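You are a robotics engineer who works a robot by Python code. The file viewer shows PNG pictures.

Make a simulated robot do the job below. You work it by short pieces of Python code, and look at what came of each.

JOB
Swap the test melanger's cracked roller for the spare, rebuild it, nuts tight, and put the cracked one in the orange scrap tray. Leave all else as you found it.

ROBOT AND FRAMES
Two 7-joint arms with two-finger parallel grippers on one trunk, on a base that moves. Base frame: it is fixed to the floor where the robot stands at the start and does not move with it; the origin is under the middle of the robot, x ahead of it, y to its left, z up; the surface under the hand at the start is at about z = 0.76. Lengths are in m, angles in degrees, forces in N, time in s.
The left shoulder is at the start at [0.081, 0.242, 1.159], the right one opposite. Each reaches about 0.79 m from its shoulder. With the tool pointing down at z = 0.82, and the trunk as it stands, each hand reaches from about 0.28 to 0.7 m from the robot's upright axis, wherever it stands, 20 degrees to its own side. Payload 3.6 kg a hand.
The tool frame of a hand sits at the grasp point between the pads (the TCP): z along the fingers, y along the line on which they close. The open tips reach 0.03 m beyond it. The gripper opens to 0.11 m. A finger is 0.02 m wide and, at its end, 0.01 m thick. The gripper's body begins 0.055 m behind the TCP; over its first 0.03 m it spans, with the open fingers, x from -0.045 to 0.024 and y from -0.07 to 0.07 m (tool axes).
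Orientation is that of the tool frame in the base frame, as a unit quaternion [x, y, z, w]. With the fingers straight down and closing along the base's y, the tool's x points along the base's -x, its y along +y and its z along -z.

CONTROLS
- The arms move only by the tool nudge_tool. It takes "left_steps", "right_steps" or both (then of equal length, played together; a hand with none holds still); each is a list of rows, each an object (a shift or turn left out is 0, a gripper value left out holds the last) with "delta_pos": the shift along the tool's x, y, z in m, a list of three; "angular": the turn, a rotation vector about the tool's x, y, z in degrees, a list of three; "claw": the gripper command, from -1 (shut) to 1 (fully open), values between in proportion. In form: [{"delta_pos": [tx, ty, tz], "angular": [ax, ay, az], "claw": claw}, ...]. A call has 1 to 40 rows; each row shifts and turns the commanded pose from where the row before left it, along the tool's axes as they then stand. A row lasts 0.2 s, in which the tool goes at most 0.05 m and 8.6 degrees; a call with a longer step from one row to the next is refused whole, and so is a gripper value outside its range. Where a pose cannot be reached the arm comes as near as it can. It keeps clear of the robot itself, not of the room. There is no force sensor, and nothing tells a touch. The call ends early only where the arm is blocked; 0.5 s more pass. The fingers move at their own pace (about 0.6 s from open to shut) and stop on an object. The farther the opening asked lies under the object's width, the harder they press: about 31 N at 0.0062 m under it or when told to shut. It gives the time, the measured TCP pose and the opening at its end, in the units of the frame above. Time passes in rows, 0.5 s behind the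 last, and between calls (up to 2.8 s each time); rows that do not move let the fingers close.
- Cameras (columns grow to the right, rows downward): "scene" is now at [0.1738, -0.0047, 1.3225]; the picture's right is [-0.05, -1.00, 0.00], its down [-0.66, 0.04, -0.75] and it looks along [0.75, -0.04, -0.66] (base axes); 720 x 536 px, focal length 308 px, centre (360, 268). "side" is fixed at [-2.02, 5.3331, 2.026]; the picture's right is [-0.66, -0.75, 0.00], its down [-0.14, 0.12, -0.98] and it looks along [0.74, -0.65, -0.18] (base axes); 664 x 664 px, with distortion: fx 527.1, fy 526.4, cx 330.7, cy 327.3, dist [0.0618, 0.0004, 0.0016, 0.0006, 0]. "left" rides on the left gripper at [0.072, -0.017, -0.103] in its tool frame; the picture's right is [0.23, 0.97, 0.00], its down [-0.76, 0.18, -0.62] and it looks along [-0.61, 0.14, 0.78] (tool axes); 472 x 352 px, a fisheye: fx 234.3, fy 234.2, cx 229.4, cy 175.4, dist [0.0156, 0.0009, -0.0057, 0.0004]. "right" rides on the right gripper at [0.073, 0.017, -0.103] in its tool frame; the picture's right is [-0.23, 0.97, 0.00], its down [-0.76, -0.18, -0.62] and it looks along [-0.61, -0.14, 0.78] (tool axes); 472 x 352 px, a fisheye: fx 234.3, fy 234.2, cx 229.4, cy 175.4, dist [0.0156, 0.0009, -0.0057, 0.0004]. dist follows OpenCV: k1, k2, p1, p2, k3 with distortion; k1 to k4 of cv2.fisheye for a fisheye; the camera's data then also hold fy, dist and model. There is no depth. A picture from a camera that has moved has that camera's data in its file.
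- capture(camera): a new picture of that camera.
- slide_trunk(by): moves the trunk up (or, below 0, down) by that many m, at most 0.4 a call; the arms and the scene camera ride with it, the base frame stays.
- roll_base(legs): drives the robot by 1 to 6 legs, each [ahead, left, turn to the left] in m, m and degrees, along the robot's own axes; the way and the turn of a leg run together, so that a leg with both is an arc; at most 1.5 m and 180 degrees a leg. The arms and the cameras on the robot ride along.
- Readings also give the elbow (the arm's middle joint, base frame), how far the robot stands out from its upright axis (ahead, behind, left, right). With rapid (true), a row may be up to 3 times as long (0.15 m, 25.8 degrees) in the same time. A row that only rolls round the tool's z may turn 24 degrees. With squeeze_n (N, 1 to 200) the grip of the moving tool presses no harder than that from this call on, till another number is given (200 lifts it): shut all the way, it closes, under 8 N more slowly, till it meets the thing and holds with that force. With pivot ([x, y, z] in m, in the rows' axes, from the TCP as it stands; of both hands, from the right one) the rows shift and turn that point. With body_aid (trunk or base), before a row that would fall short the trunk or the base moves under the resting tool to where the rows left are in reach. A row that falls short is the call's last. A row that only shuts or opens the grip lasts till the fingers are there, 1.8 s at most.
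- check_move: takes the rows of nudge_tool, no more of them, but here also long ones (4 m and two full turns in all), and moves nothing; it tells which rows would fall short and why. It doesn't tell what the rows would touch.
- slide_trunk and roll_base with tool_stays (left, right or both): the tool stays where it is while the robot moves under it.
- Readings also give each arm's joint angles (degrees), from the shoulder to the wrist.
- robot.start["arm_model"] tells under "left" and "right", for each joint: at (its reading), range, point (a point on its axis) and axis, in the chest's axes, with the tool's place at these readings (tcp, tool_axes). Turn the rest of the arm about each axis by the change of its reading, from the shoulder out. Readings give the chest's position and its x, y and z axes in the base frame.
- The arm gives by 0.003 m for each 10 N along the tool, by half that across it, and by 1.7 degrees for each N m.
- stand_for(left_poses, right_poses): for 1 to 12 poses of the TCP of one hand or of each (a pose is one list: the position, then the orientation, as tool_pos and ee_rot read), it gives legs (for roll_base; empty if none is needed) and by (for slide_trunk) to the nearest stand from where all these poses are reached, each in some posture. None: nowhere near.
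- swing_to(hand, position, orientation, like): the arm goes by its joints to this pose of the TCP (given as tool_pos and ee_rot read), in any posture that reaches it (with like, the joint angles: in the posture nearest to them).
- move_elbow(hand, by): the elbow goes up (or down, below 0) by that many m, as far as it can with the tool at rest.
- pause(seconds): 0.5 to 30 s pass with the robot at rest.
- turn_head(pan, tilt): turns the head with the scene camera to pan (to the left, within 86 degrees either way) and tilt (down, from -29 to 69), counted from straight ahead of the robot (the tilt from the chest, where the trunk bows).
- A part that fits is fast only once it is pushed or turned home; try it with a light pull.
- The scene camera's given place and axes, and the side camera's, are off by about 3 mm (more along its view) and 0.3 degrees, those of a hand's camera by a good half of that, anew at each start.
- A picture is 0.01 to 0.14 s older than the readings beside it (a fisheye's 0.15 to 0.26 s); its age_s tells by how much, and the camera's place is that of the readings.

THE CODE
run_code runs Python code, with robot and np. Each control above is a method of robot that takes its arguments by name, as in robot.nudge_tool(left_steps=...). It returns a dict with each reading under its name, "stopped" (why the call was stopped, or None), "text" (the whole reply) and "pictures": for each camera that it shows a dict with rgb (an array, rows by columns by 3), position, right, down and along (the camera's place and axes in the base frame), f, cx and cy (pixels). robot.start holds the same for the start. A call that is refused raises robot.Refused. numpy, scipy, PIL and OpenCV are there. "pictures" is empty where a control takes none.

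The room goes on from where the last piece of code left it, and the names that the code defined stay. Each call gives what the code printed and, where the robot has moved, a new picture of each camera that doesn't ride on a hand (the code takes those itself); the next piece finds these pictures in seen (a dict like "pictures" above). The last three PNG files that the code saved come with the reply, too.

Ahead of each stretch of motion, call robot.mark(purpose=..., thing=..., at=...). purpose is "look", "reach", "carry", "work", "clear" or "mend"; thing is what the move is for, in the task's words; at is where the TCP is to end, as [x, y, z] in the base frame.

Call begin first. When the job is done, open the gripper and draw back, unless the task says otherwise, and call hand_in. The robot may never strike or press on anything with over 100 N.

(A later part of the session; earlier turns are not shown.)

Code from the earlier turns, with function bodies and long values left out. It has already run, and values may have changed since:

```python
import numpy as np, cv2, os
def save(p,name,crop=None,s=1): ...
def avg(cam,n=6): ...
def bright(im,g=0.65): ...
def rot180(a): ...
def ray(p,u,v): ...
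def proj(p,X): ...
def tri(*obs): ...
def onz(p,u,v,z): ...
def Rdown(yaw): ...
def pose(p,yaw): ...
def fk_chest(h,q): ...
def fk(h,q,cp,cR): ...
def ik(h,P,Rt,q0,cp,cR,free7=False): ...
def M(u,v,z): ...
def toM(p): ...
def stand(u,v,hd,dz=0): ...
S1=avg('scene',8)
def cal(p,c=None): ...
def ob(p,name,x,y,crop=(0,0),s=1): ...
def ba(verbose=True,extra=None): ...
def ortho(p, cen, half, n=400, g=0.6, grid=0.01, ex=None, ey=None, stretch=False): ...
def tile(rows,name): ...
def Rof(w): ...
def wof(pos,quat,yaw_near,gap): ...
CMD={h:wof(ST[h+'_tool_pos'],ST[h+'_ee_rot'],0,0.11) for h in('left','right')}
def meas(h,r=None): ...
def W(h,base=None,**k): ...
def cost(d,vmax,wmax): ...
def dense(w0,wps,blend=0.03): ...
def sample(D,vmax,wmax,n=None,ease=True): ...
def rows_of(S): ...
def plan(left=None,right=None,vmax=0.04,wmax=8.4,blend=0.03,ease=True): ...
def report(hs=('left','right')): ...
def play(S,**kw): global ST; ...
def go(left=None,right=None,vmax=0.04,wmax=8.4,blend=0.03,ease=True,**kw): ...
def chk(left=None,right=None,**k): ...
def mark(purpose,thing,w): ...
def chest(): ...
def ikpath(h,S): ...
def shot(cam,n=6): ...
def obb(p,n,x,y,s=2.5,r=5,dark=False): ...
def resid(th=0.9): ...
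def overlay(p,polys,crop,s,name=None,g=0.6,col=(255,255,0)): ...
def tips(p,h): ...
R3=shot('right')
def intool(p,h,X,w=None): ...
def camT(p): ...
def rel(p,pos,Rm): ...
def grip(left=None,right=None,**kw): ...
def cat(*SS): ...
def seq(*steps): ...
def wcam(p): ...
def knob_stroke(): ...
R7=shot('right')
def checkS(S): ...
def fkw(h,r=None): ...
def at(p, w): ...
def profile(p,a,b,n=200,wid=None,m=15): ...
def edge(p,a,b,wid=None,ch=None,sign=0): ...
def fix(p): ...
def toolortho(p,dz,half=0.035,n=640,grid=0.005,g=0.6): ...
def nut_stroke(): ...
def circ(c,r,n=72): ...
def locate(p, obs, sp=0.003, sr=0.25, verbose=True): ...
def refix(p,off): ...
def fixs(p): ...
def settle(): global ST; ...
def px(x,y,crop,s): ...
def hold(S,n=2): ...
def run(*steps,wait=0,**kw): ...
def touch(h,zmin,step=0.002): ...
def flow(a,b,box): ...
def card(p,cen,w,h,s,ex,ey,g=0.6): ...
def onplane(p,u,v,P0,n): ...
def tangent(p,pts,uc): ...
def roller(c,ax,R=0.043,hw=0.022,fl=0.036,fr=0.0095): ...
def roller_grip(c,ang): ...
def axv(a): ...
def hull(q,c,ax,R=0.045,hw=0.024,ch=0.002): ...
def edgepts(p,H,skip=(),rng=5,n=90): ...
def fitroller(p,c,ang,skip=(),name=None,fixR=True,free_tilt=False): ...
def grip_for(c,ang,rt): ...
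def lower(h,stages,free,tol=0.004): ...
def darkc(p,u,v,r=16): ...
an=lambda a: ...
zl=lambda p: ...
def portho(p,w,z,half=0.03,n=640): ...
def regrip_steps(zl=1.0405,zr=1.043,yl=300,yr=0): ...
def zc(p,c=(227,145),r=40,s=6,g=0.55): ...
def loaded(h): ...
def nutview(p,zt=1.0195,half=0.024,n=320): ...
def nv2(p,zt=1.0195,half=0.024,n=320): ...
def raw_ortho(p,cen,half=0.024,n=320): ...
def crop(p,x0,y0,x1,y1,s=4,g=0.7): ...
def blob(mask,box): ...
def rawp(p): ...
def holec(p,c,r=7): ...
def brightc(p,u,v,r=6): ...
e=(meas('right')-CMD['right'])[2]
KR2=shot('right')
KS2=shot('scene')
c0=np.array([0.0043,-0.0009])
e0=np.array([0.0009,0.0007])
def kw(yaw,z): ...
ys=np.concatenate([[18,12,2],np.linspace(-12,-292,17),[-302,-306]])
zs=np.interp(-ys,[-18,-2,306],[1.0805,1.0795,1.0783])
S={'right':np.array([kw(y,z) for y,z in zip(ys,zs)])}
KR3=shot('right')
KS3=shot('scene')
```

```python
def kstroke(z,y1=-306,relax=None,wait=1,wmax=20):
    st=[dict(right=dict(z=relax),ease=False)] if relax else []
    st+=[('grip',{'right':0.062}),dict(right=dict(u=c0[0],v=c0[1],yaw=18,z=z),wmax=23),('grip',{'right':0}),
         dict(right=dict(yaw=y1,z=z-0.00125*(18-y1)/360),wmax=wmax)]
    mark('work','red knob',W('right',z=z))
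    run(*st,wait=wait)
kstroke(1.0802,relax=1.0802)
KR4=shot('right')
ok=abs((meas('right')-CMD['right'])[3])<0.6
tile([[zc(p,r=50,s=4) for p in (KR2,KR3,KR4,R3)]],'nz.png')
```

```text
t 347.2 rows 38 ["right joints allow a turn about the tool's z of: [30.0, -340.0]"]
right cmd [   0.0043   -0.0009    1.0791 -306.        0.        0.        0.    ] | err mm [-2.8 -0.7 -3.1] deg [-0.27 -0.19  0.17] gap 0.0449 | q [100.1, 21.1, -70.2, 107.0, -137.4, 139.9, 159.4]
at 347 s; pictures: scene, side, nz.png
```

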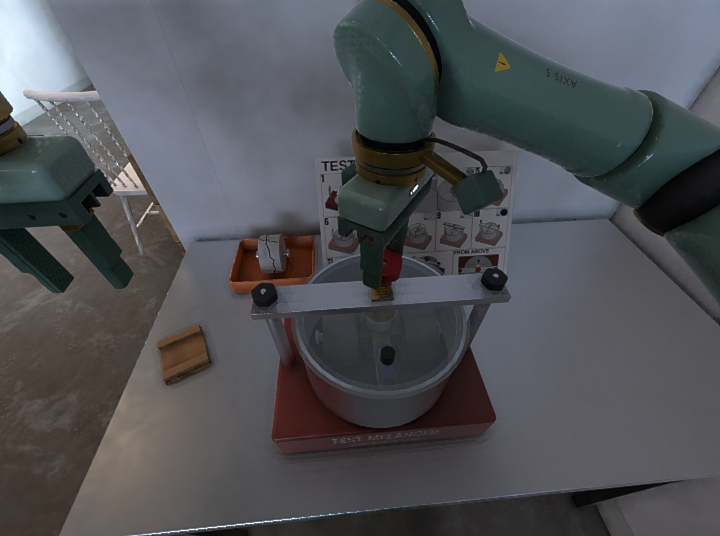

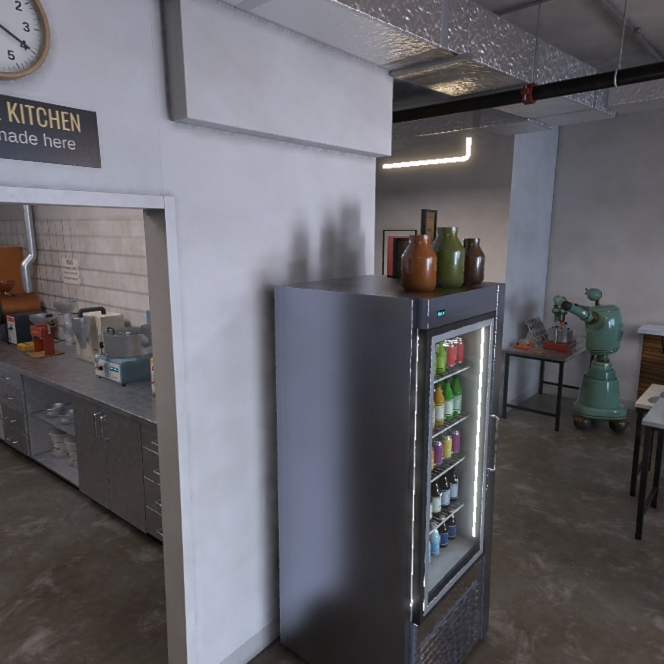

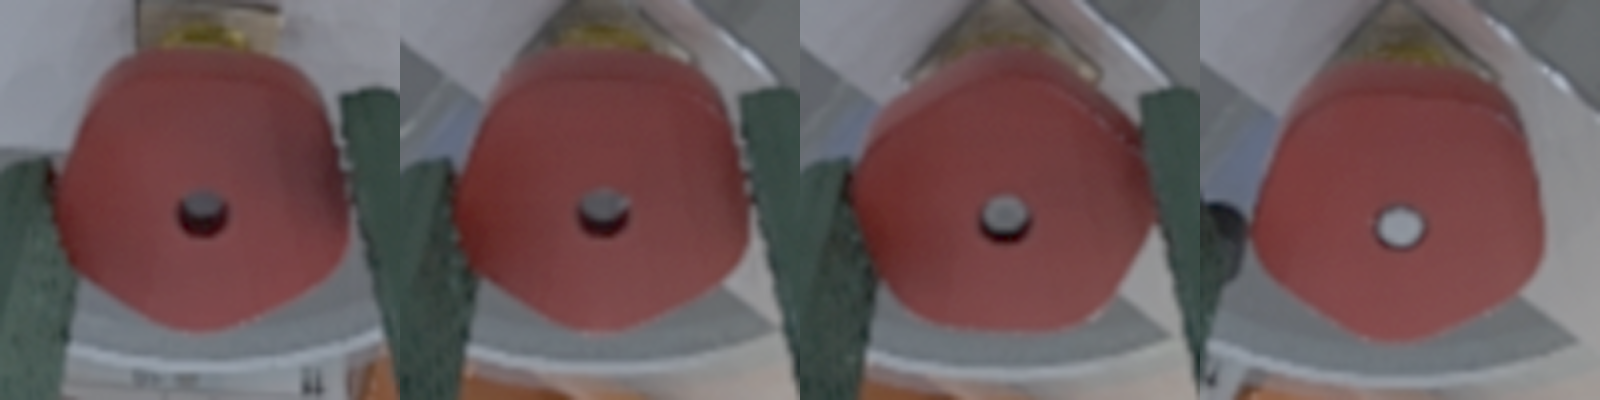

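```python
kstroke(1.0795)
KR5=shot('right')
if abs((meas('right')-CMD['right'])[3])<0.6:
    kstroke(1.0788)
KR6=shot('right')
tile([[zc(p,r=50,s=4) for p in (KR4,KR5,KR6,R3)]],'nz.png')
```

```text
t 355.8 rows 37 ["right joints allow a turn about the tool's z of: [30.0, -340.0]"]
right cmd [   0.0043   -0.0009    1.0784 -306.        0.        0.        0.    ] | err mm [-2.8 -0.3 -4.1] deg [-0.37 -0.15  0.06] gap 0.0447 | q [101.1, 21.5, -71.6, 107.1, -135.1, 137.5, 161.1]
t 364.3 rows 37 ["right joints allow a turn about the tool's z of: [30.0, -340.0]"]
right cmd [   0.0043   -0.0009    1.0777 -306.        0.        0.        0.    ] | err mm [-1.8  0.7 -5.6] deg [-0.53 -0.15  0.06] gap 0.0447 | q [101.7, 21.7, -72.2, 107.2, -133.8, 136.3, 162.1]
at 364 s; pictures: scene, side, nz.png
```

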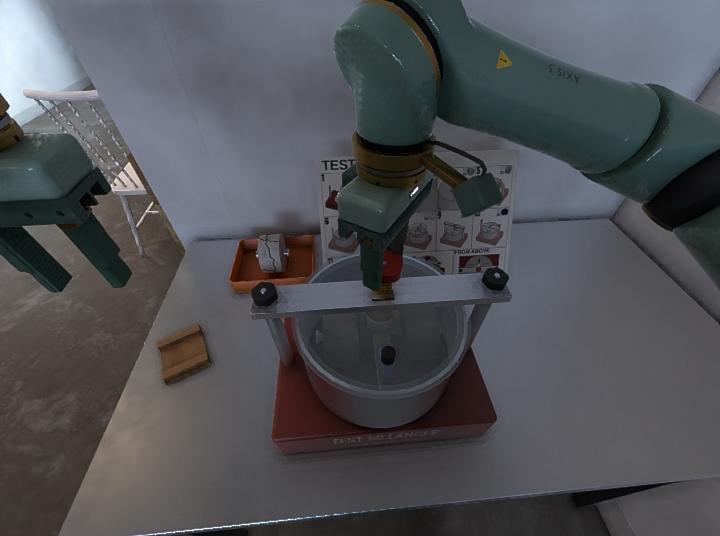

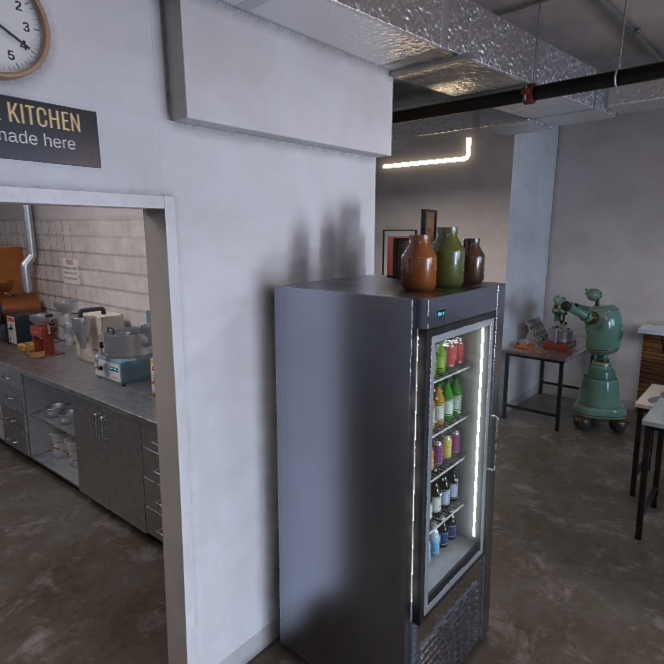

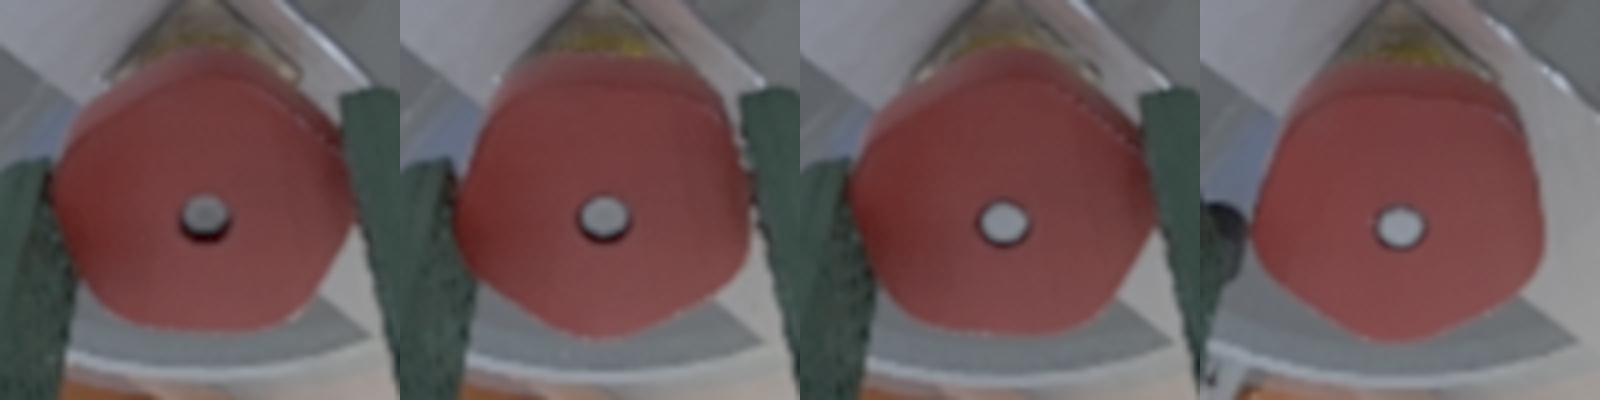

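```python
kstroke(1.0795,y1=-140,wmax=16)
KP=[shot('right')]
for i in range(6):
    lag=(meas('right')-CMD['right'])[3]
    if lag>0.8 or CMD['right'][3]<-280: break
    run(dict(right=dict(dyaw=-28,dz=-0.0001),wmax=7.1,ease=False))
    KP.append(shot('right'))
tile([[zc(p,r=50,s=3) for p in KP[-5:]]],'nz.png')
```

```text
t 371.4 rows 31 ["right joints allow a turn about the tool's z of: [190.0, -180.0]"]
right cmd [   0.0043   -0.0009    1.079  -140.        0.        0.        0.    ] | err mm [-1.9  0.7 -6.6] deg [ 0.19  0.14 -0.08] gap 0.0447 | q [116.7, 23.8, -89.7, 107.2, -110.2, 112.7, 6.6]
t 372.6 rows 4 ["right joints allow a turn about the tool's z of: [170.0, -210.0]"]
right cmd [   0.0043   -0.0009    1.0789 -168.        0.        0.        0.    ] | err mm [-1.8  0.7 -6.6] deg [1.17 0.   0.  ] gap 0.0447 | q [114.9, 23.7, -87.6, 107.2, -112.6, 115.3, 32.8]
at 373 s; pictures: scene, side, nz.png
```

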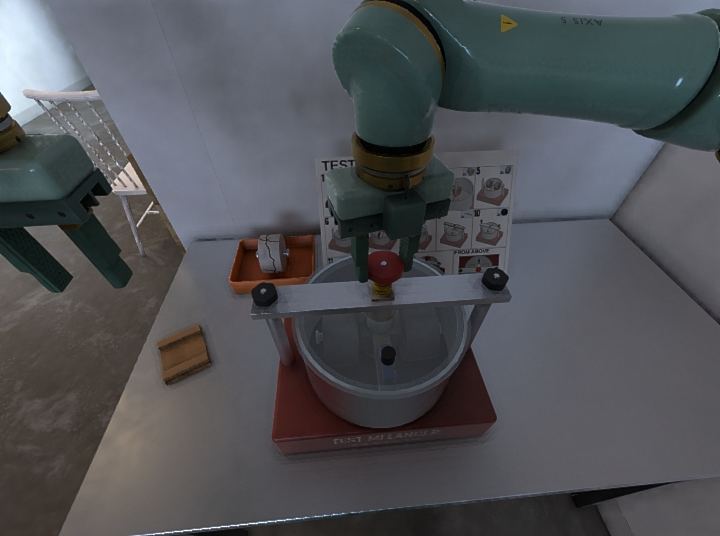

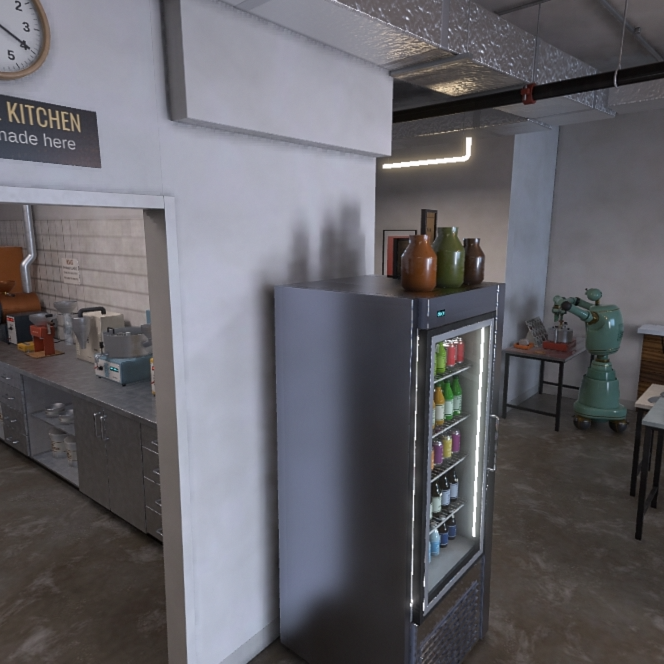

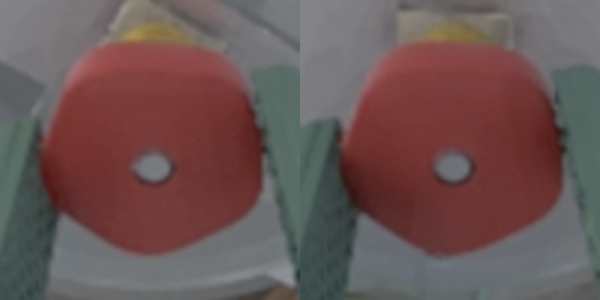

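```python
mark('work','red knob',W('right'))
run(dict(right=dict(dyaw=-18),wmax=6,ease=False),wait=2)
KP.append(shot('right'))
def kv(p): return ortho(rawp(p),M(0.0021,-0.0005,1.057),0.032,400,g=0.6,grid=0.01)
tile([[kv(p) for p in KP[-3:]]+[kv(R3)],[zc(p,r=50,s=4) for p in KP[-3:]]+[zc(R3,r=50,s=4)]],'nz.png')
```

```text
t 373.6 rows 5 ["right joints allow a turn about the tool's z of: [150.0, -220.0]"]
right cmd [   0.0043   -0.0009    1.0789 -186.        0.        0.        0.    ] | err mm [-2.   0.6 -6.6] deg [ 1.84 -0.21  0.14] gap 0.0447 | q [113.6, 23.8, -86.2, 107.2, -114.1, 116.9, 49.3]
at 374 s; pictures: scene, side, nz.png
```

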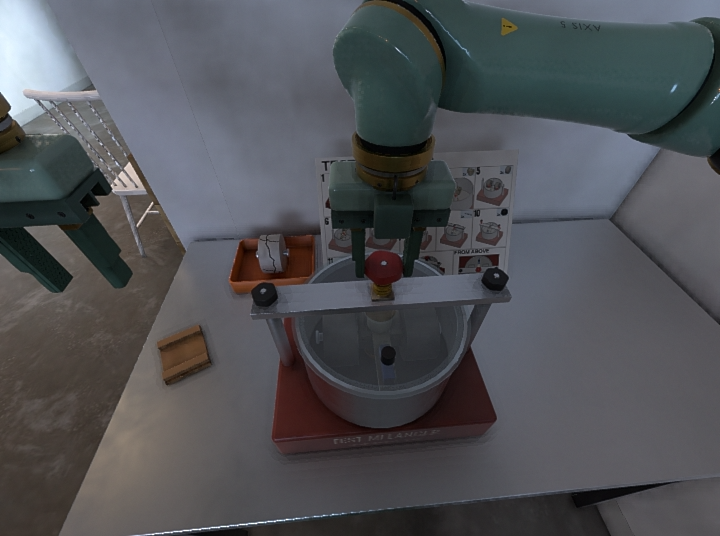

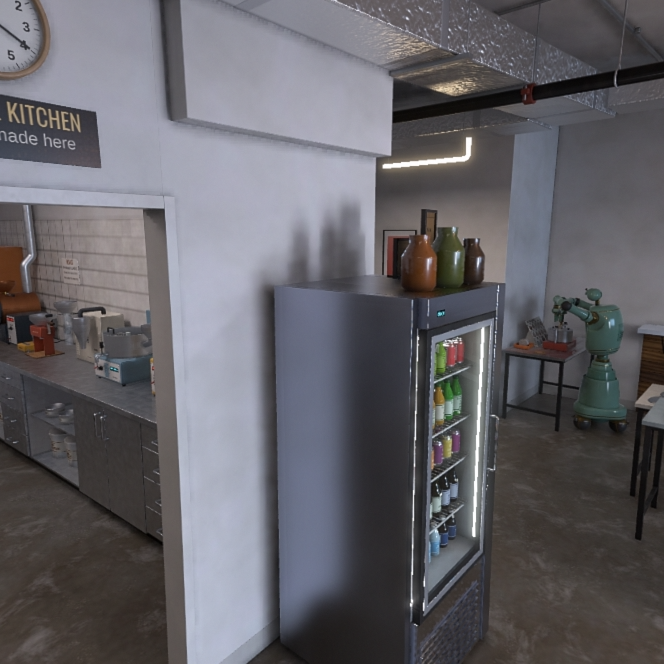

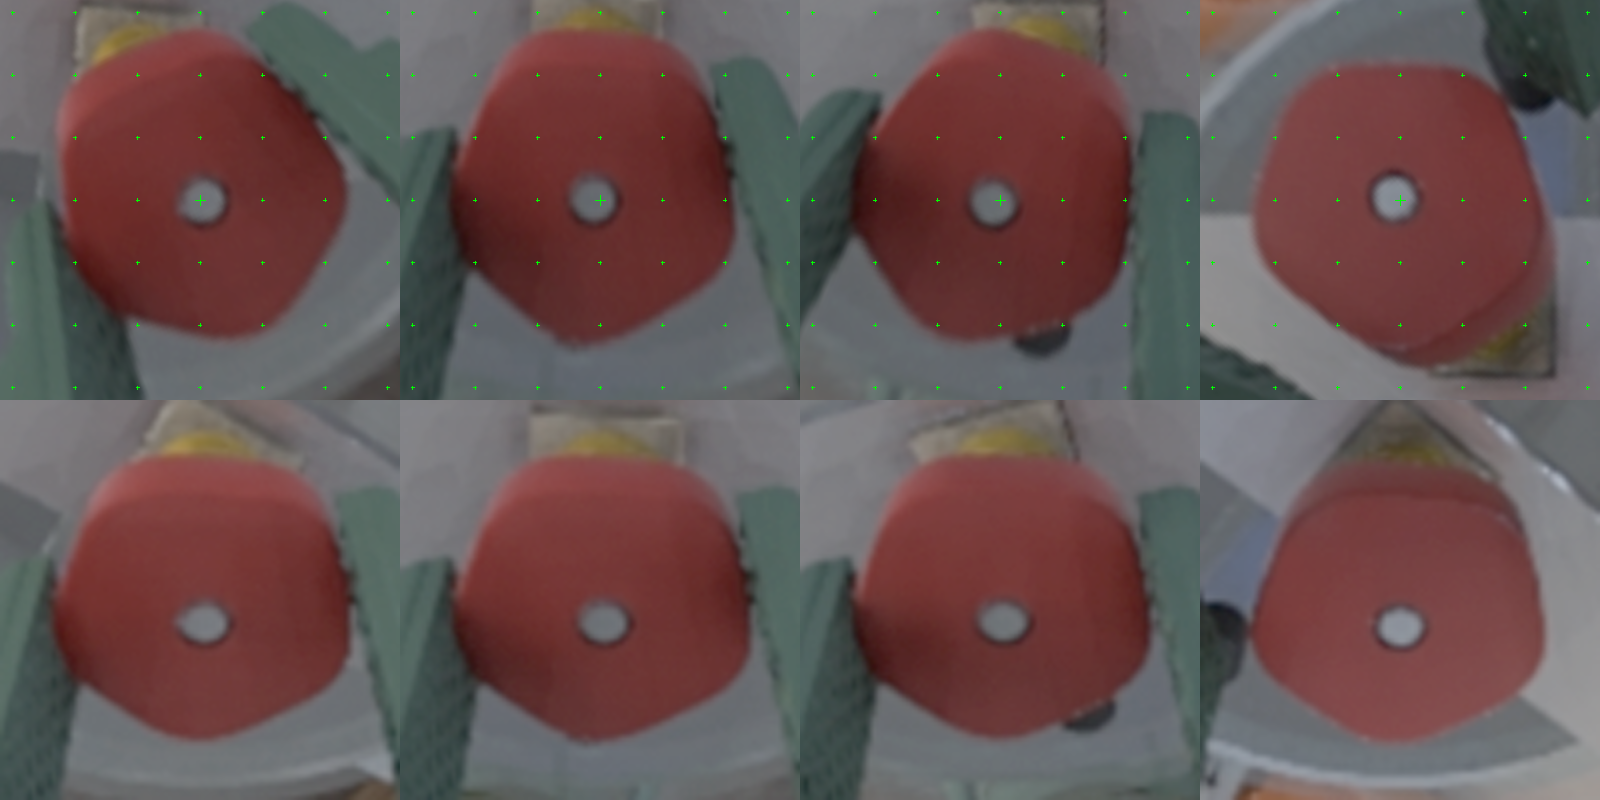

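```python
steps=[('grip',{'right':0.07}),dict(right=[dict(z=1.13),dict(u=-0.03,v=-0.29,z=1.14)],vmax=0.036)]
mark('clear','red knob',seq(*steps)['right'][-1])
run(*steps,wait=2)
FS=shot('scene',10); FL=shot('left'); FR=shot('right')
tile([[crop(S1,140,140,540,470,2)],[crop(FS,140,140,540,470,2)]],'final1.png')
tile([[crop(S1,240,240,520,400,4)],[crop(FS,240,240,520,400,4)]],'final2.png')
tile([[cv2.resize(bright(FL,0.7),None,fx=1.5,fy=1.5),cv2.resize(bright(FR,0.7),None,fx=1.5,fy=1.5)]],'final3.png')
```

```text
t 376.8 rows 14 ["right joints allow a turn about the tool's z of: [190.0, -180.0]"]
right cmd [  -0.03   -0.29    1.14 -186.      0.      0.      0.07] | err mm [-3.5 -1.3 -6.8] deg [-0.11 -0.34  0.05] gap 0.07 | q [135.6, 71.6, -98.7, 116.1, -120.2, 137.5, 0.9]
at 377 s; pictures: scene, side, final1.png, final2.png, final3.png
```

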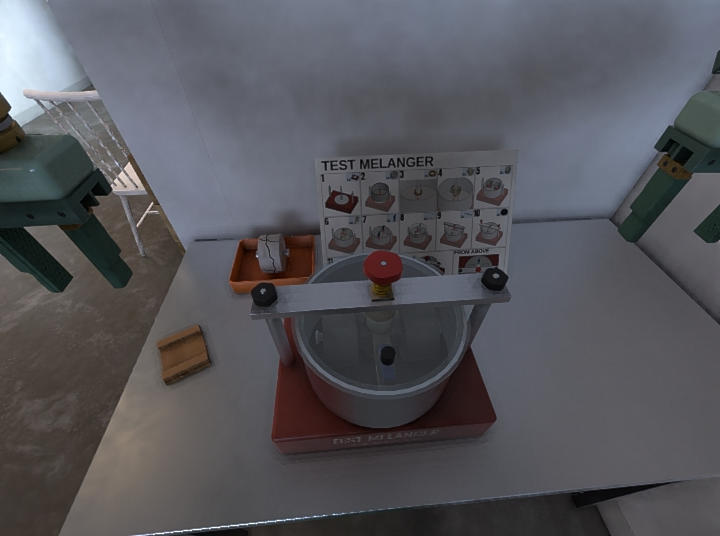

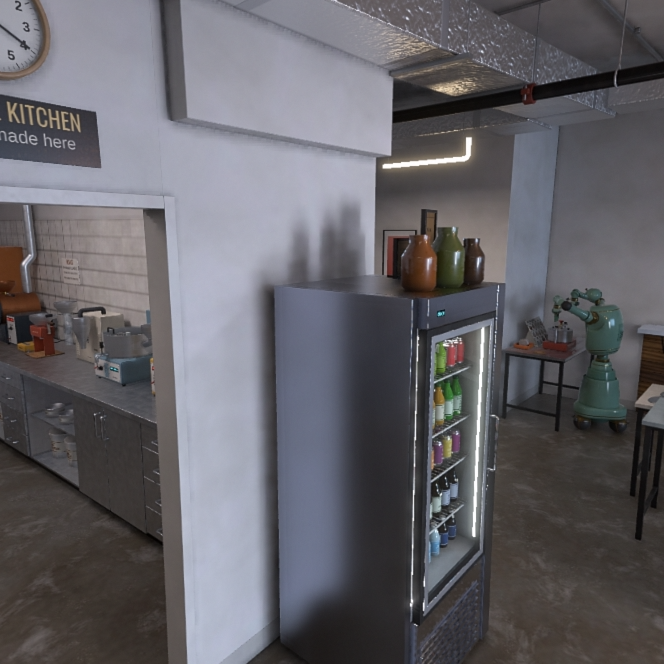

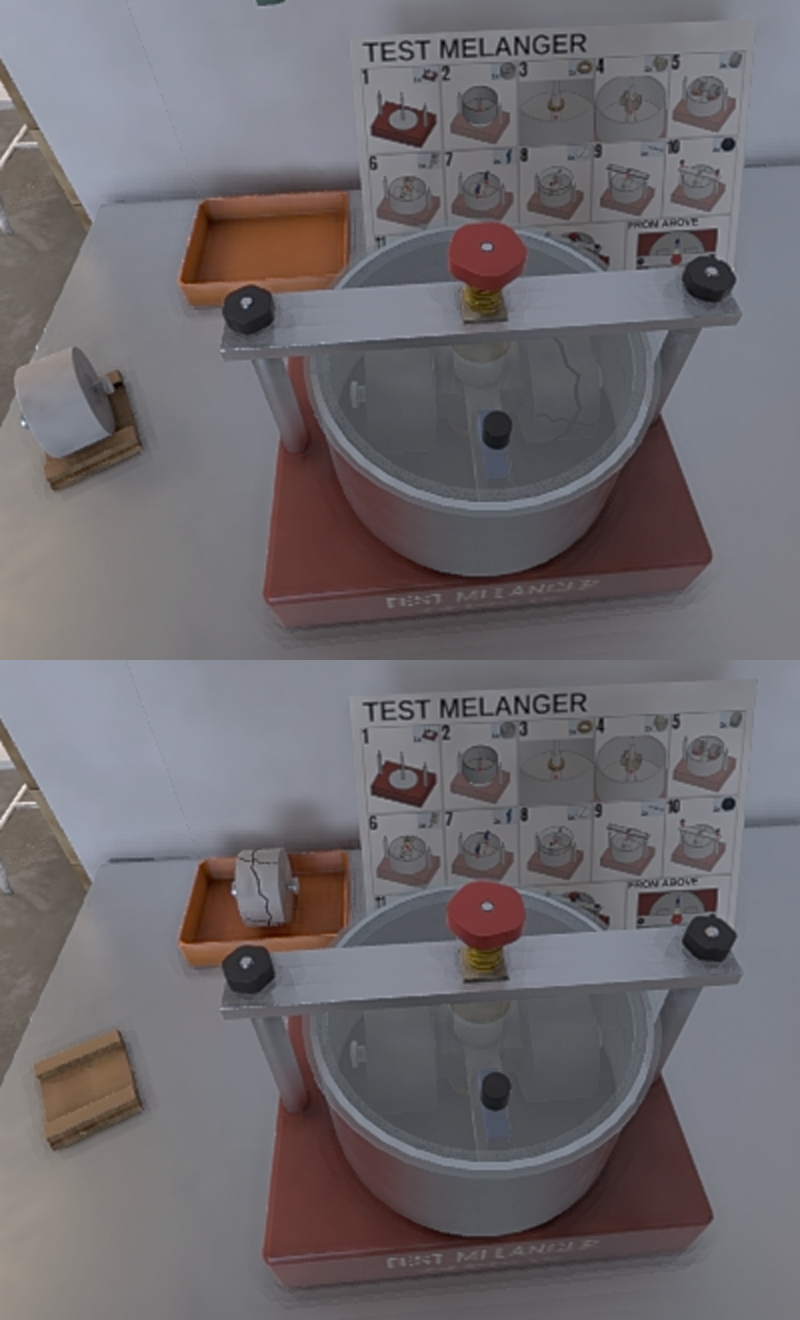

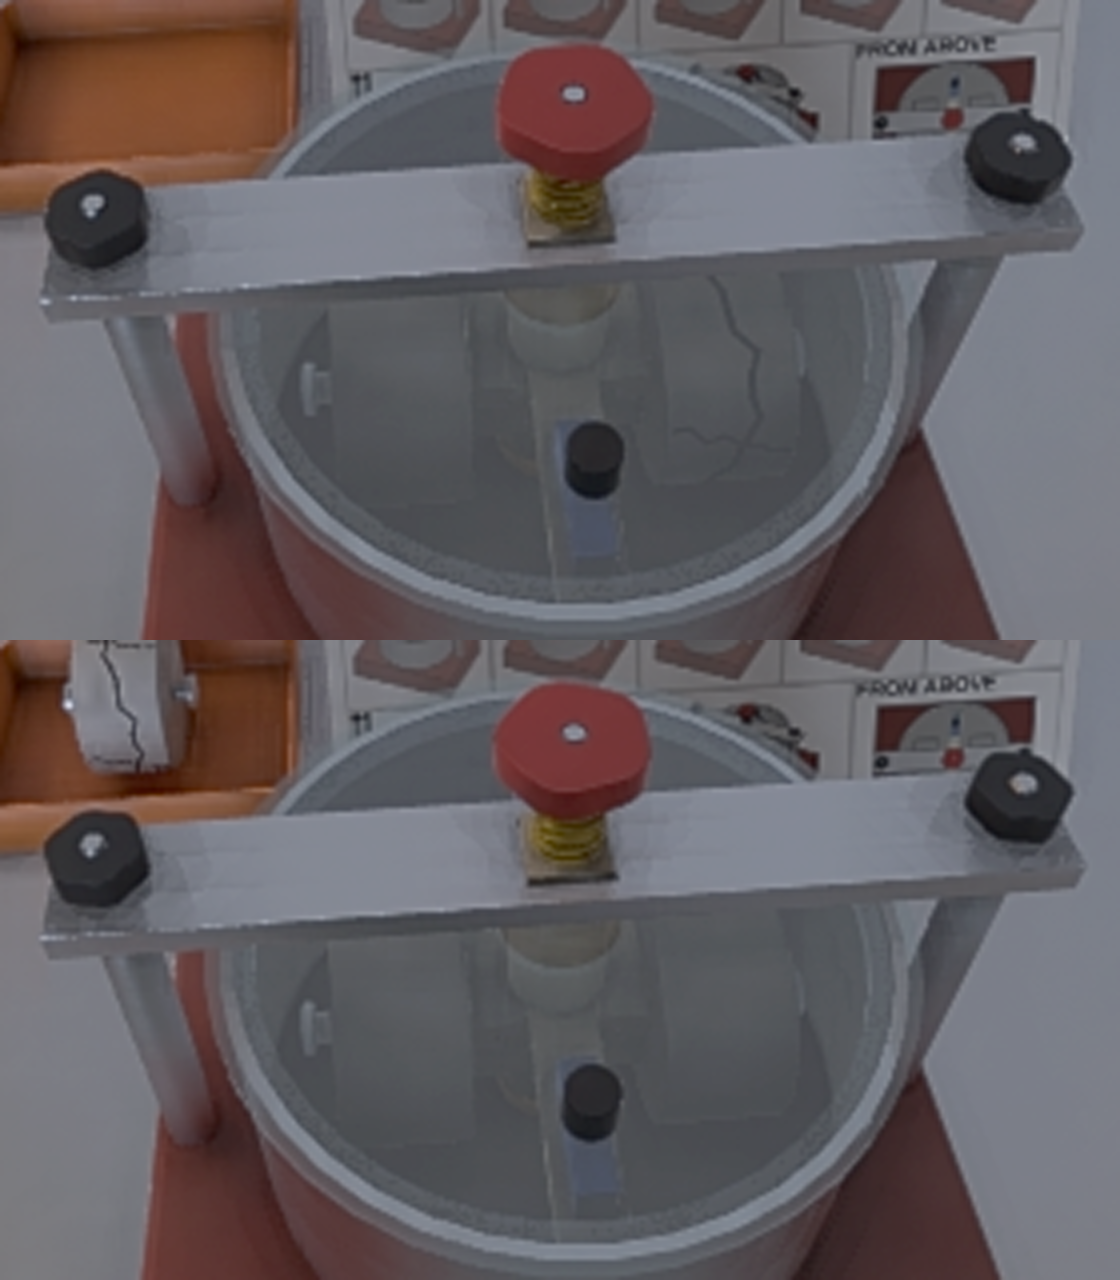

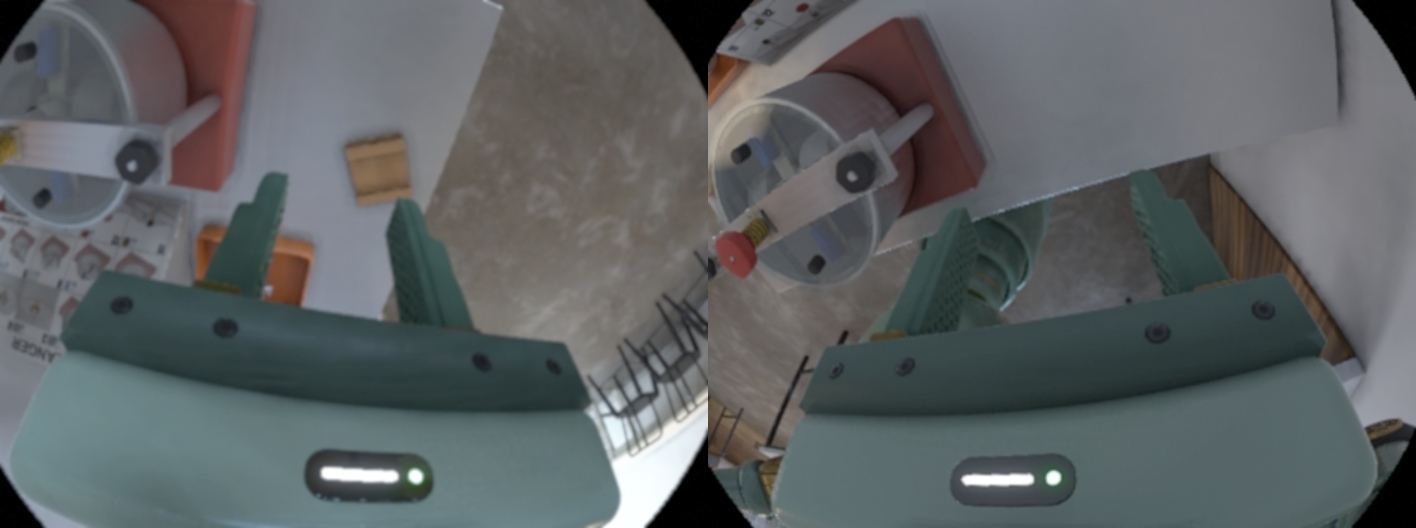

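Request:
hand_in()

```text
Handed in.
```

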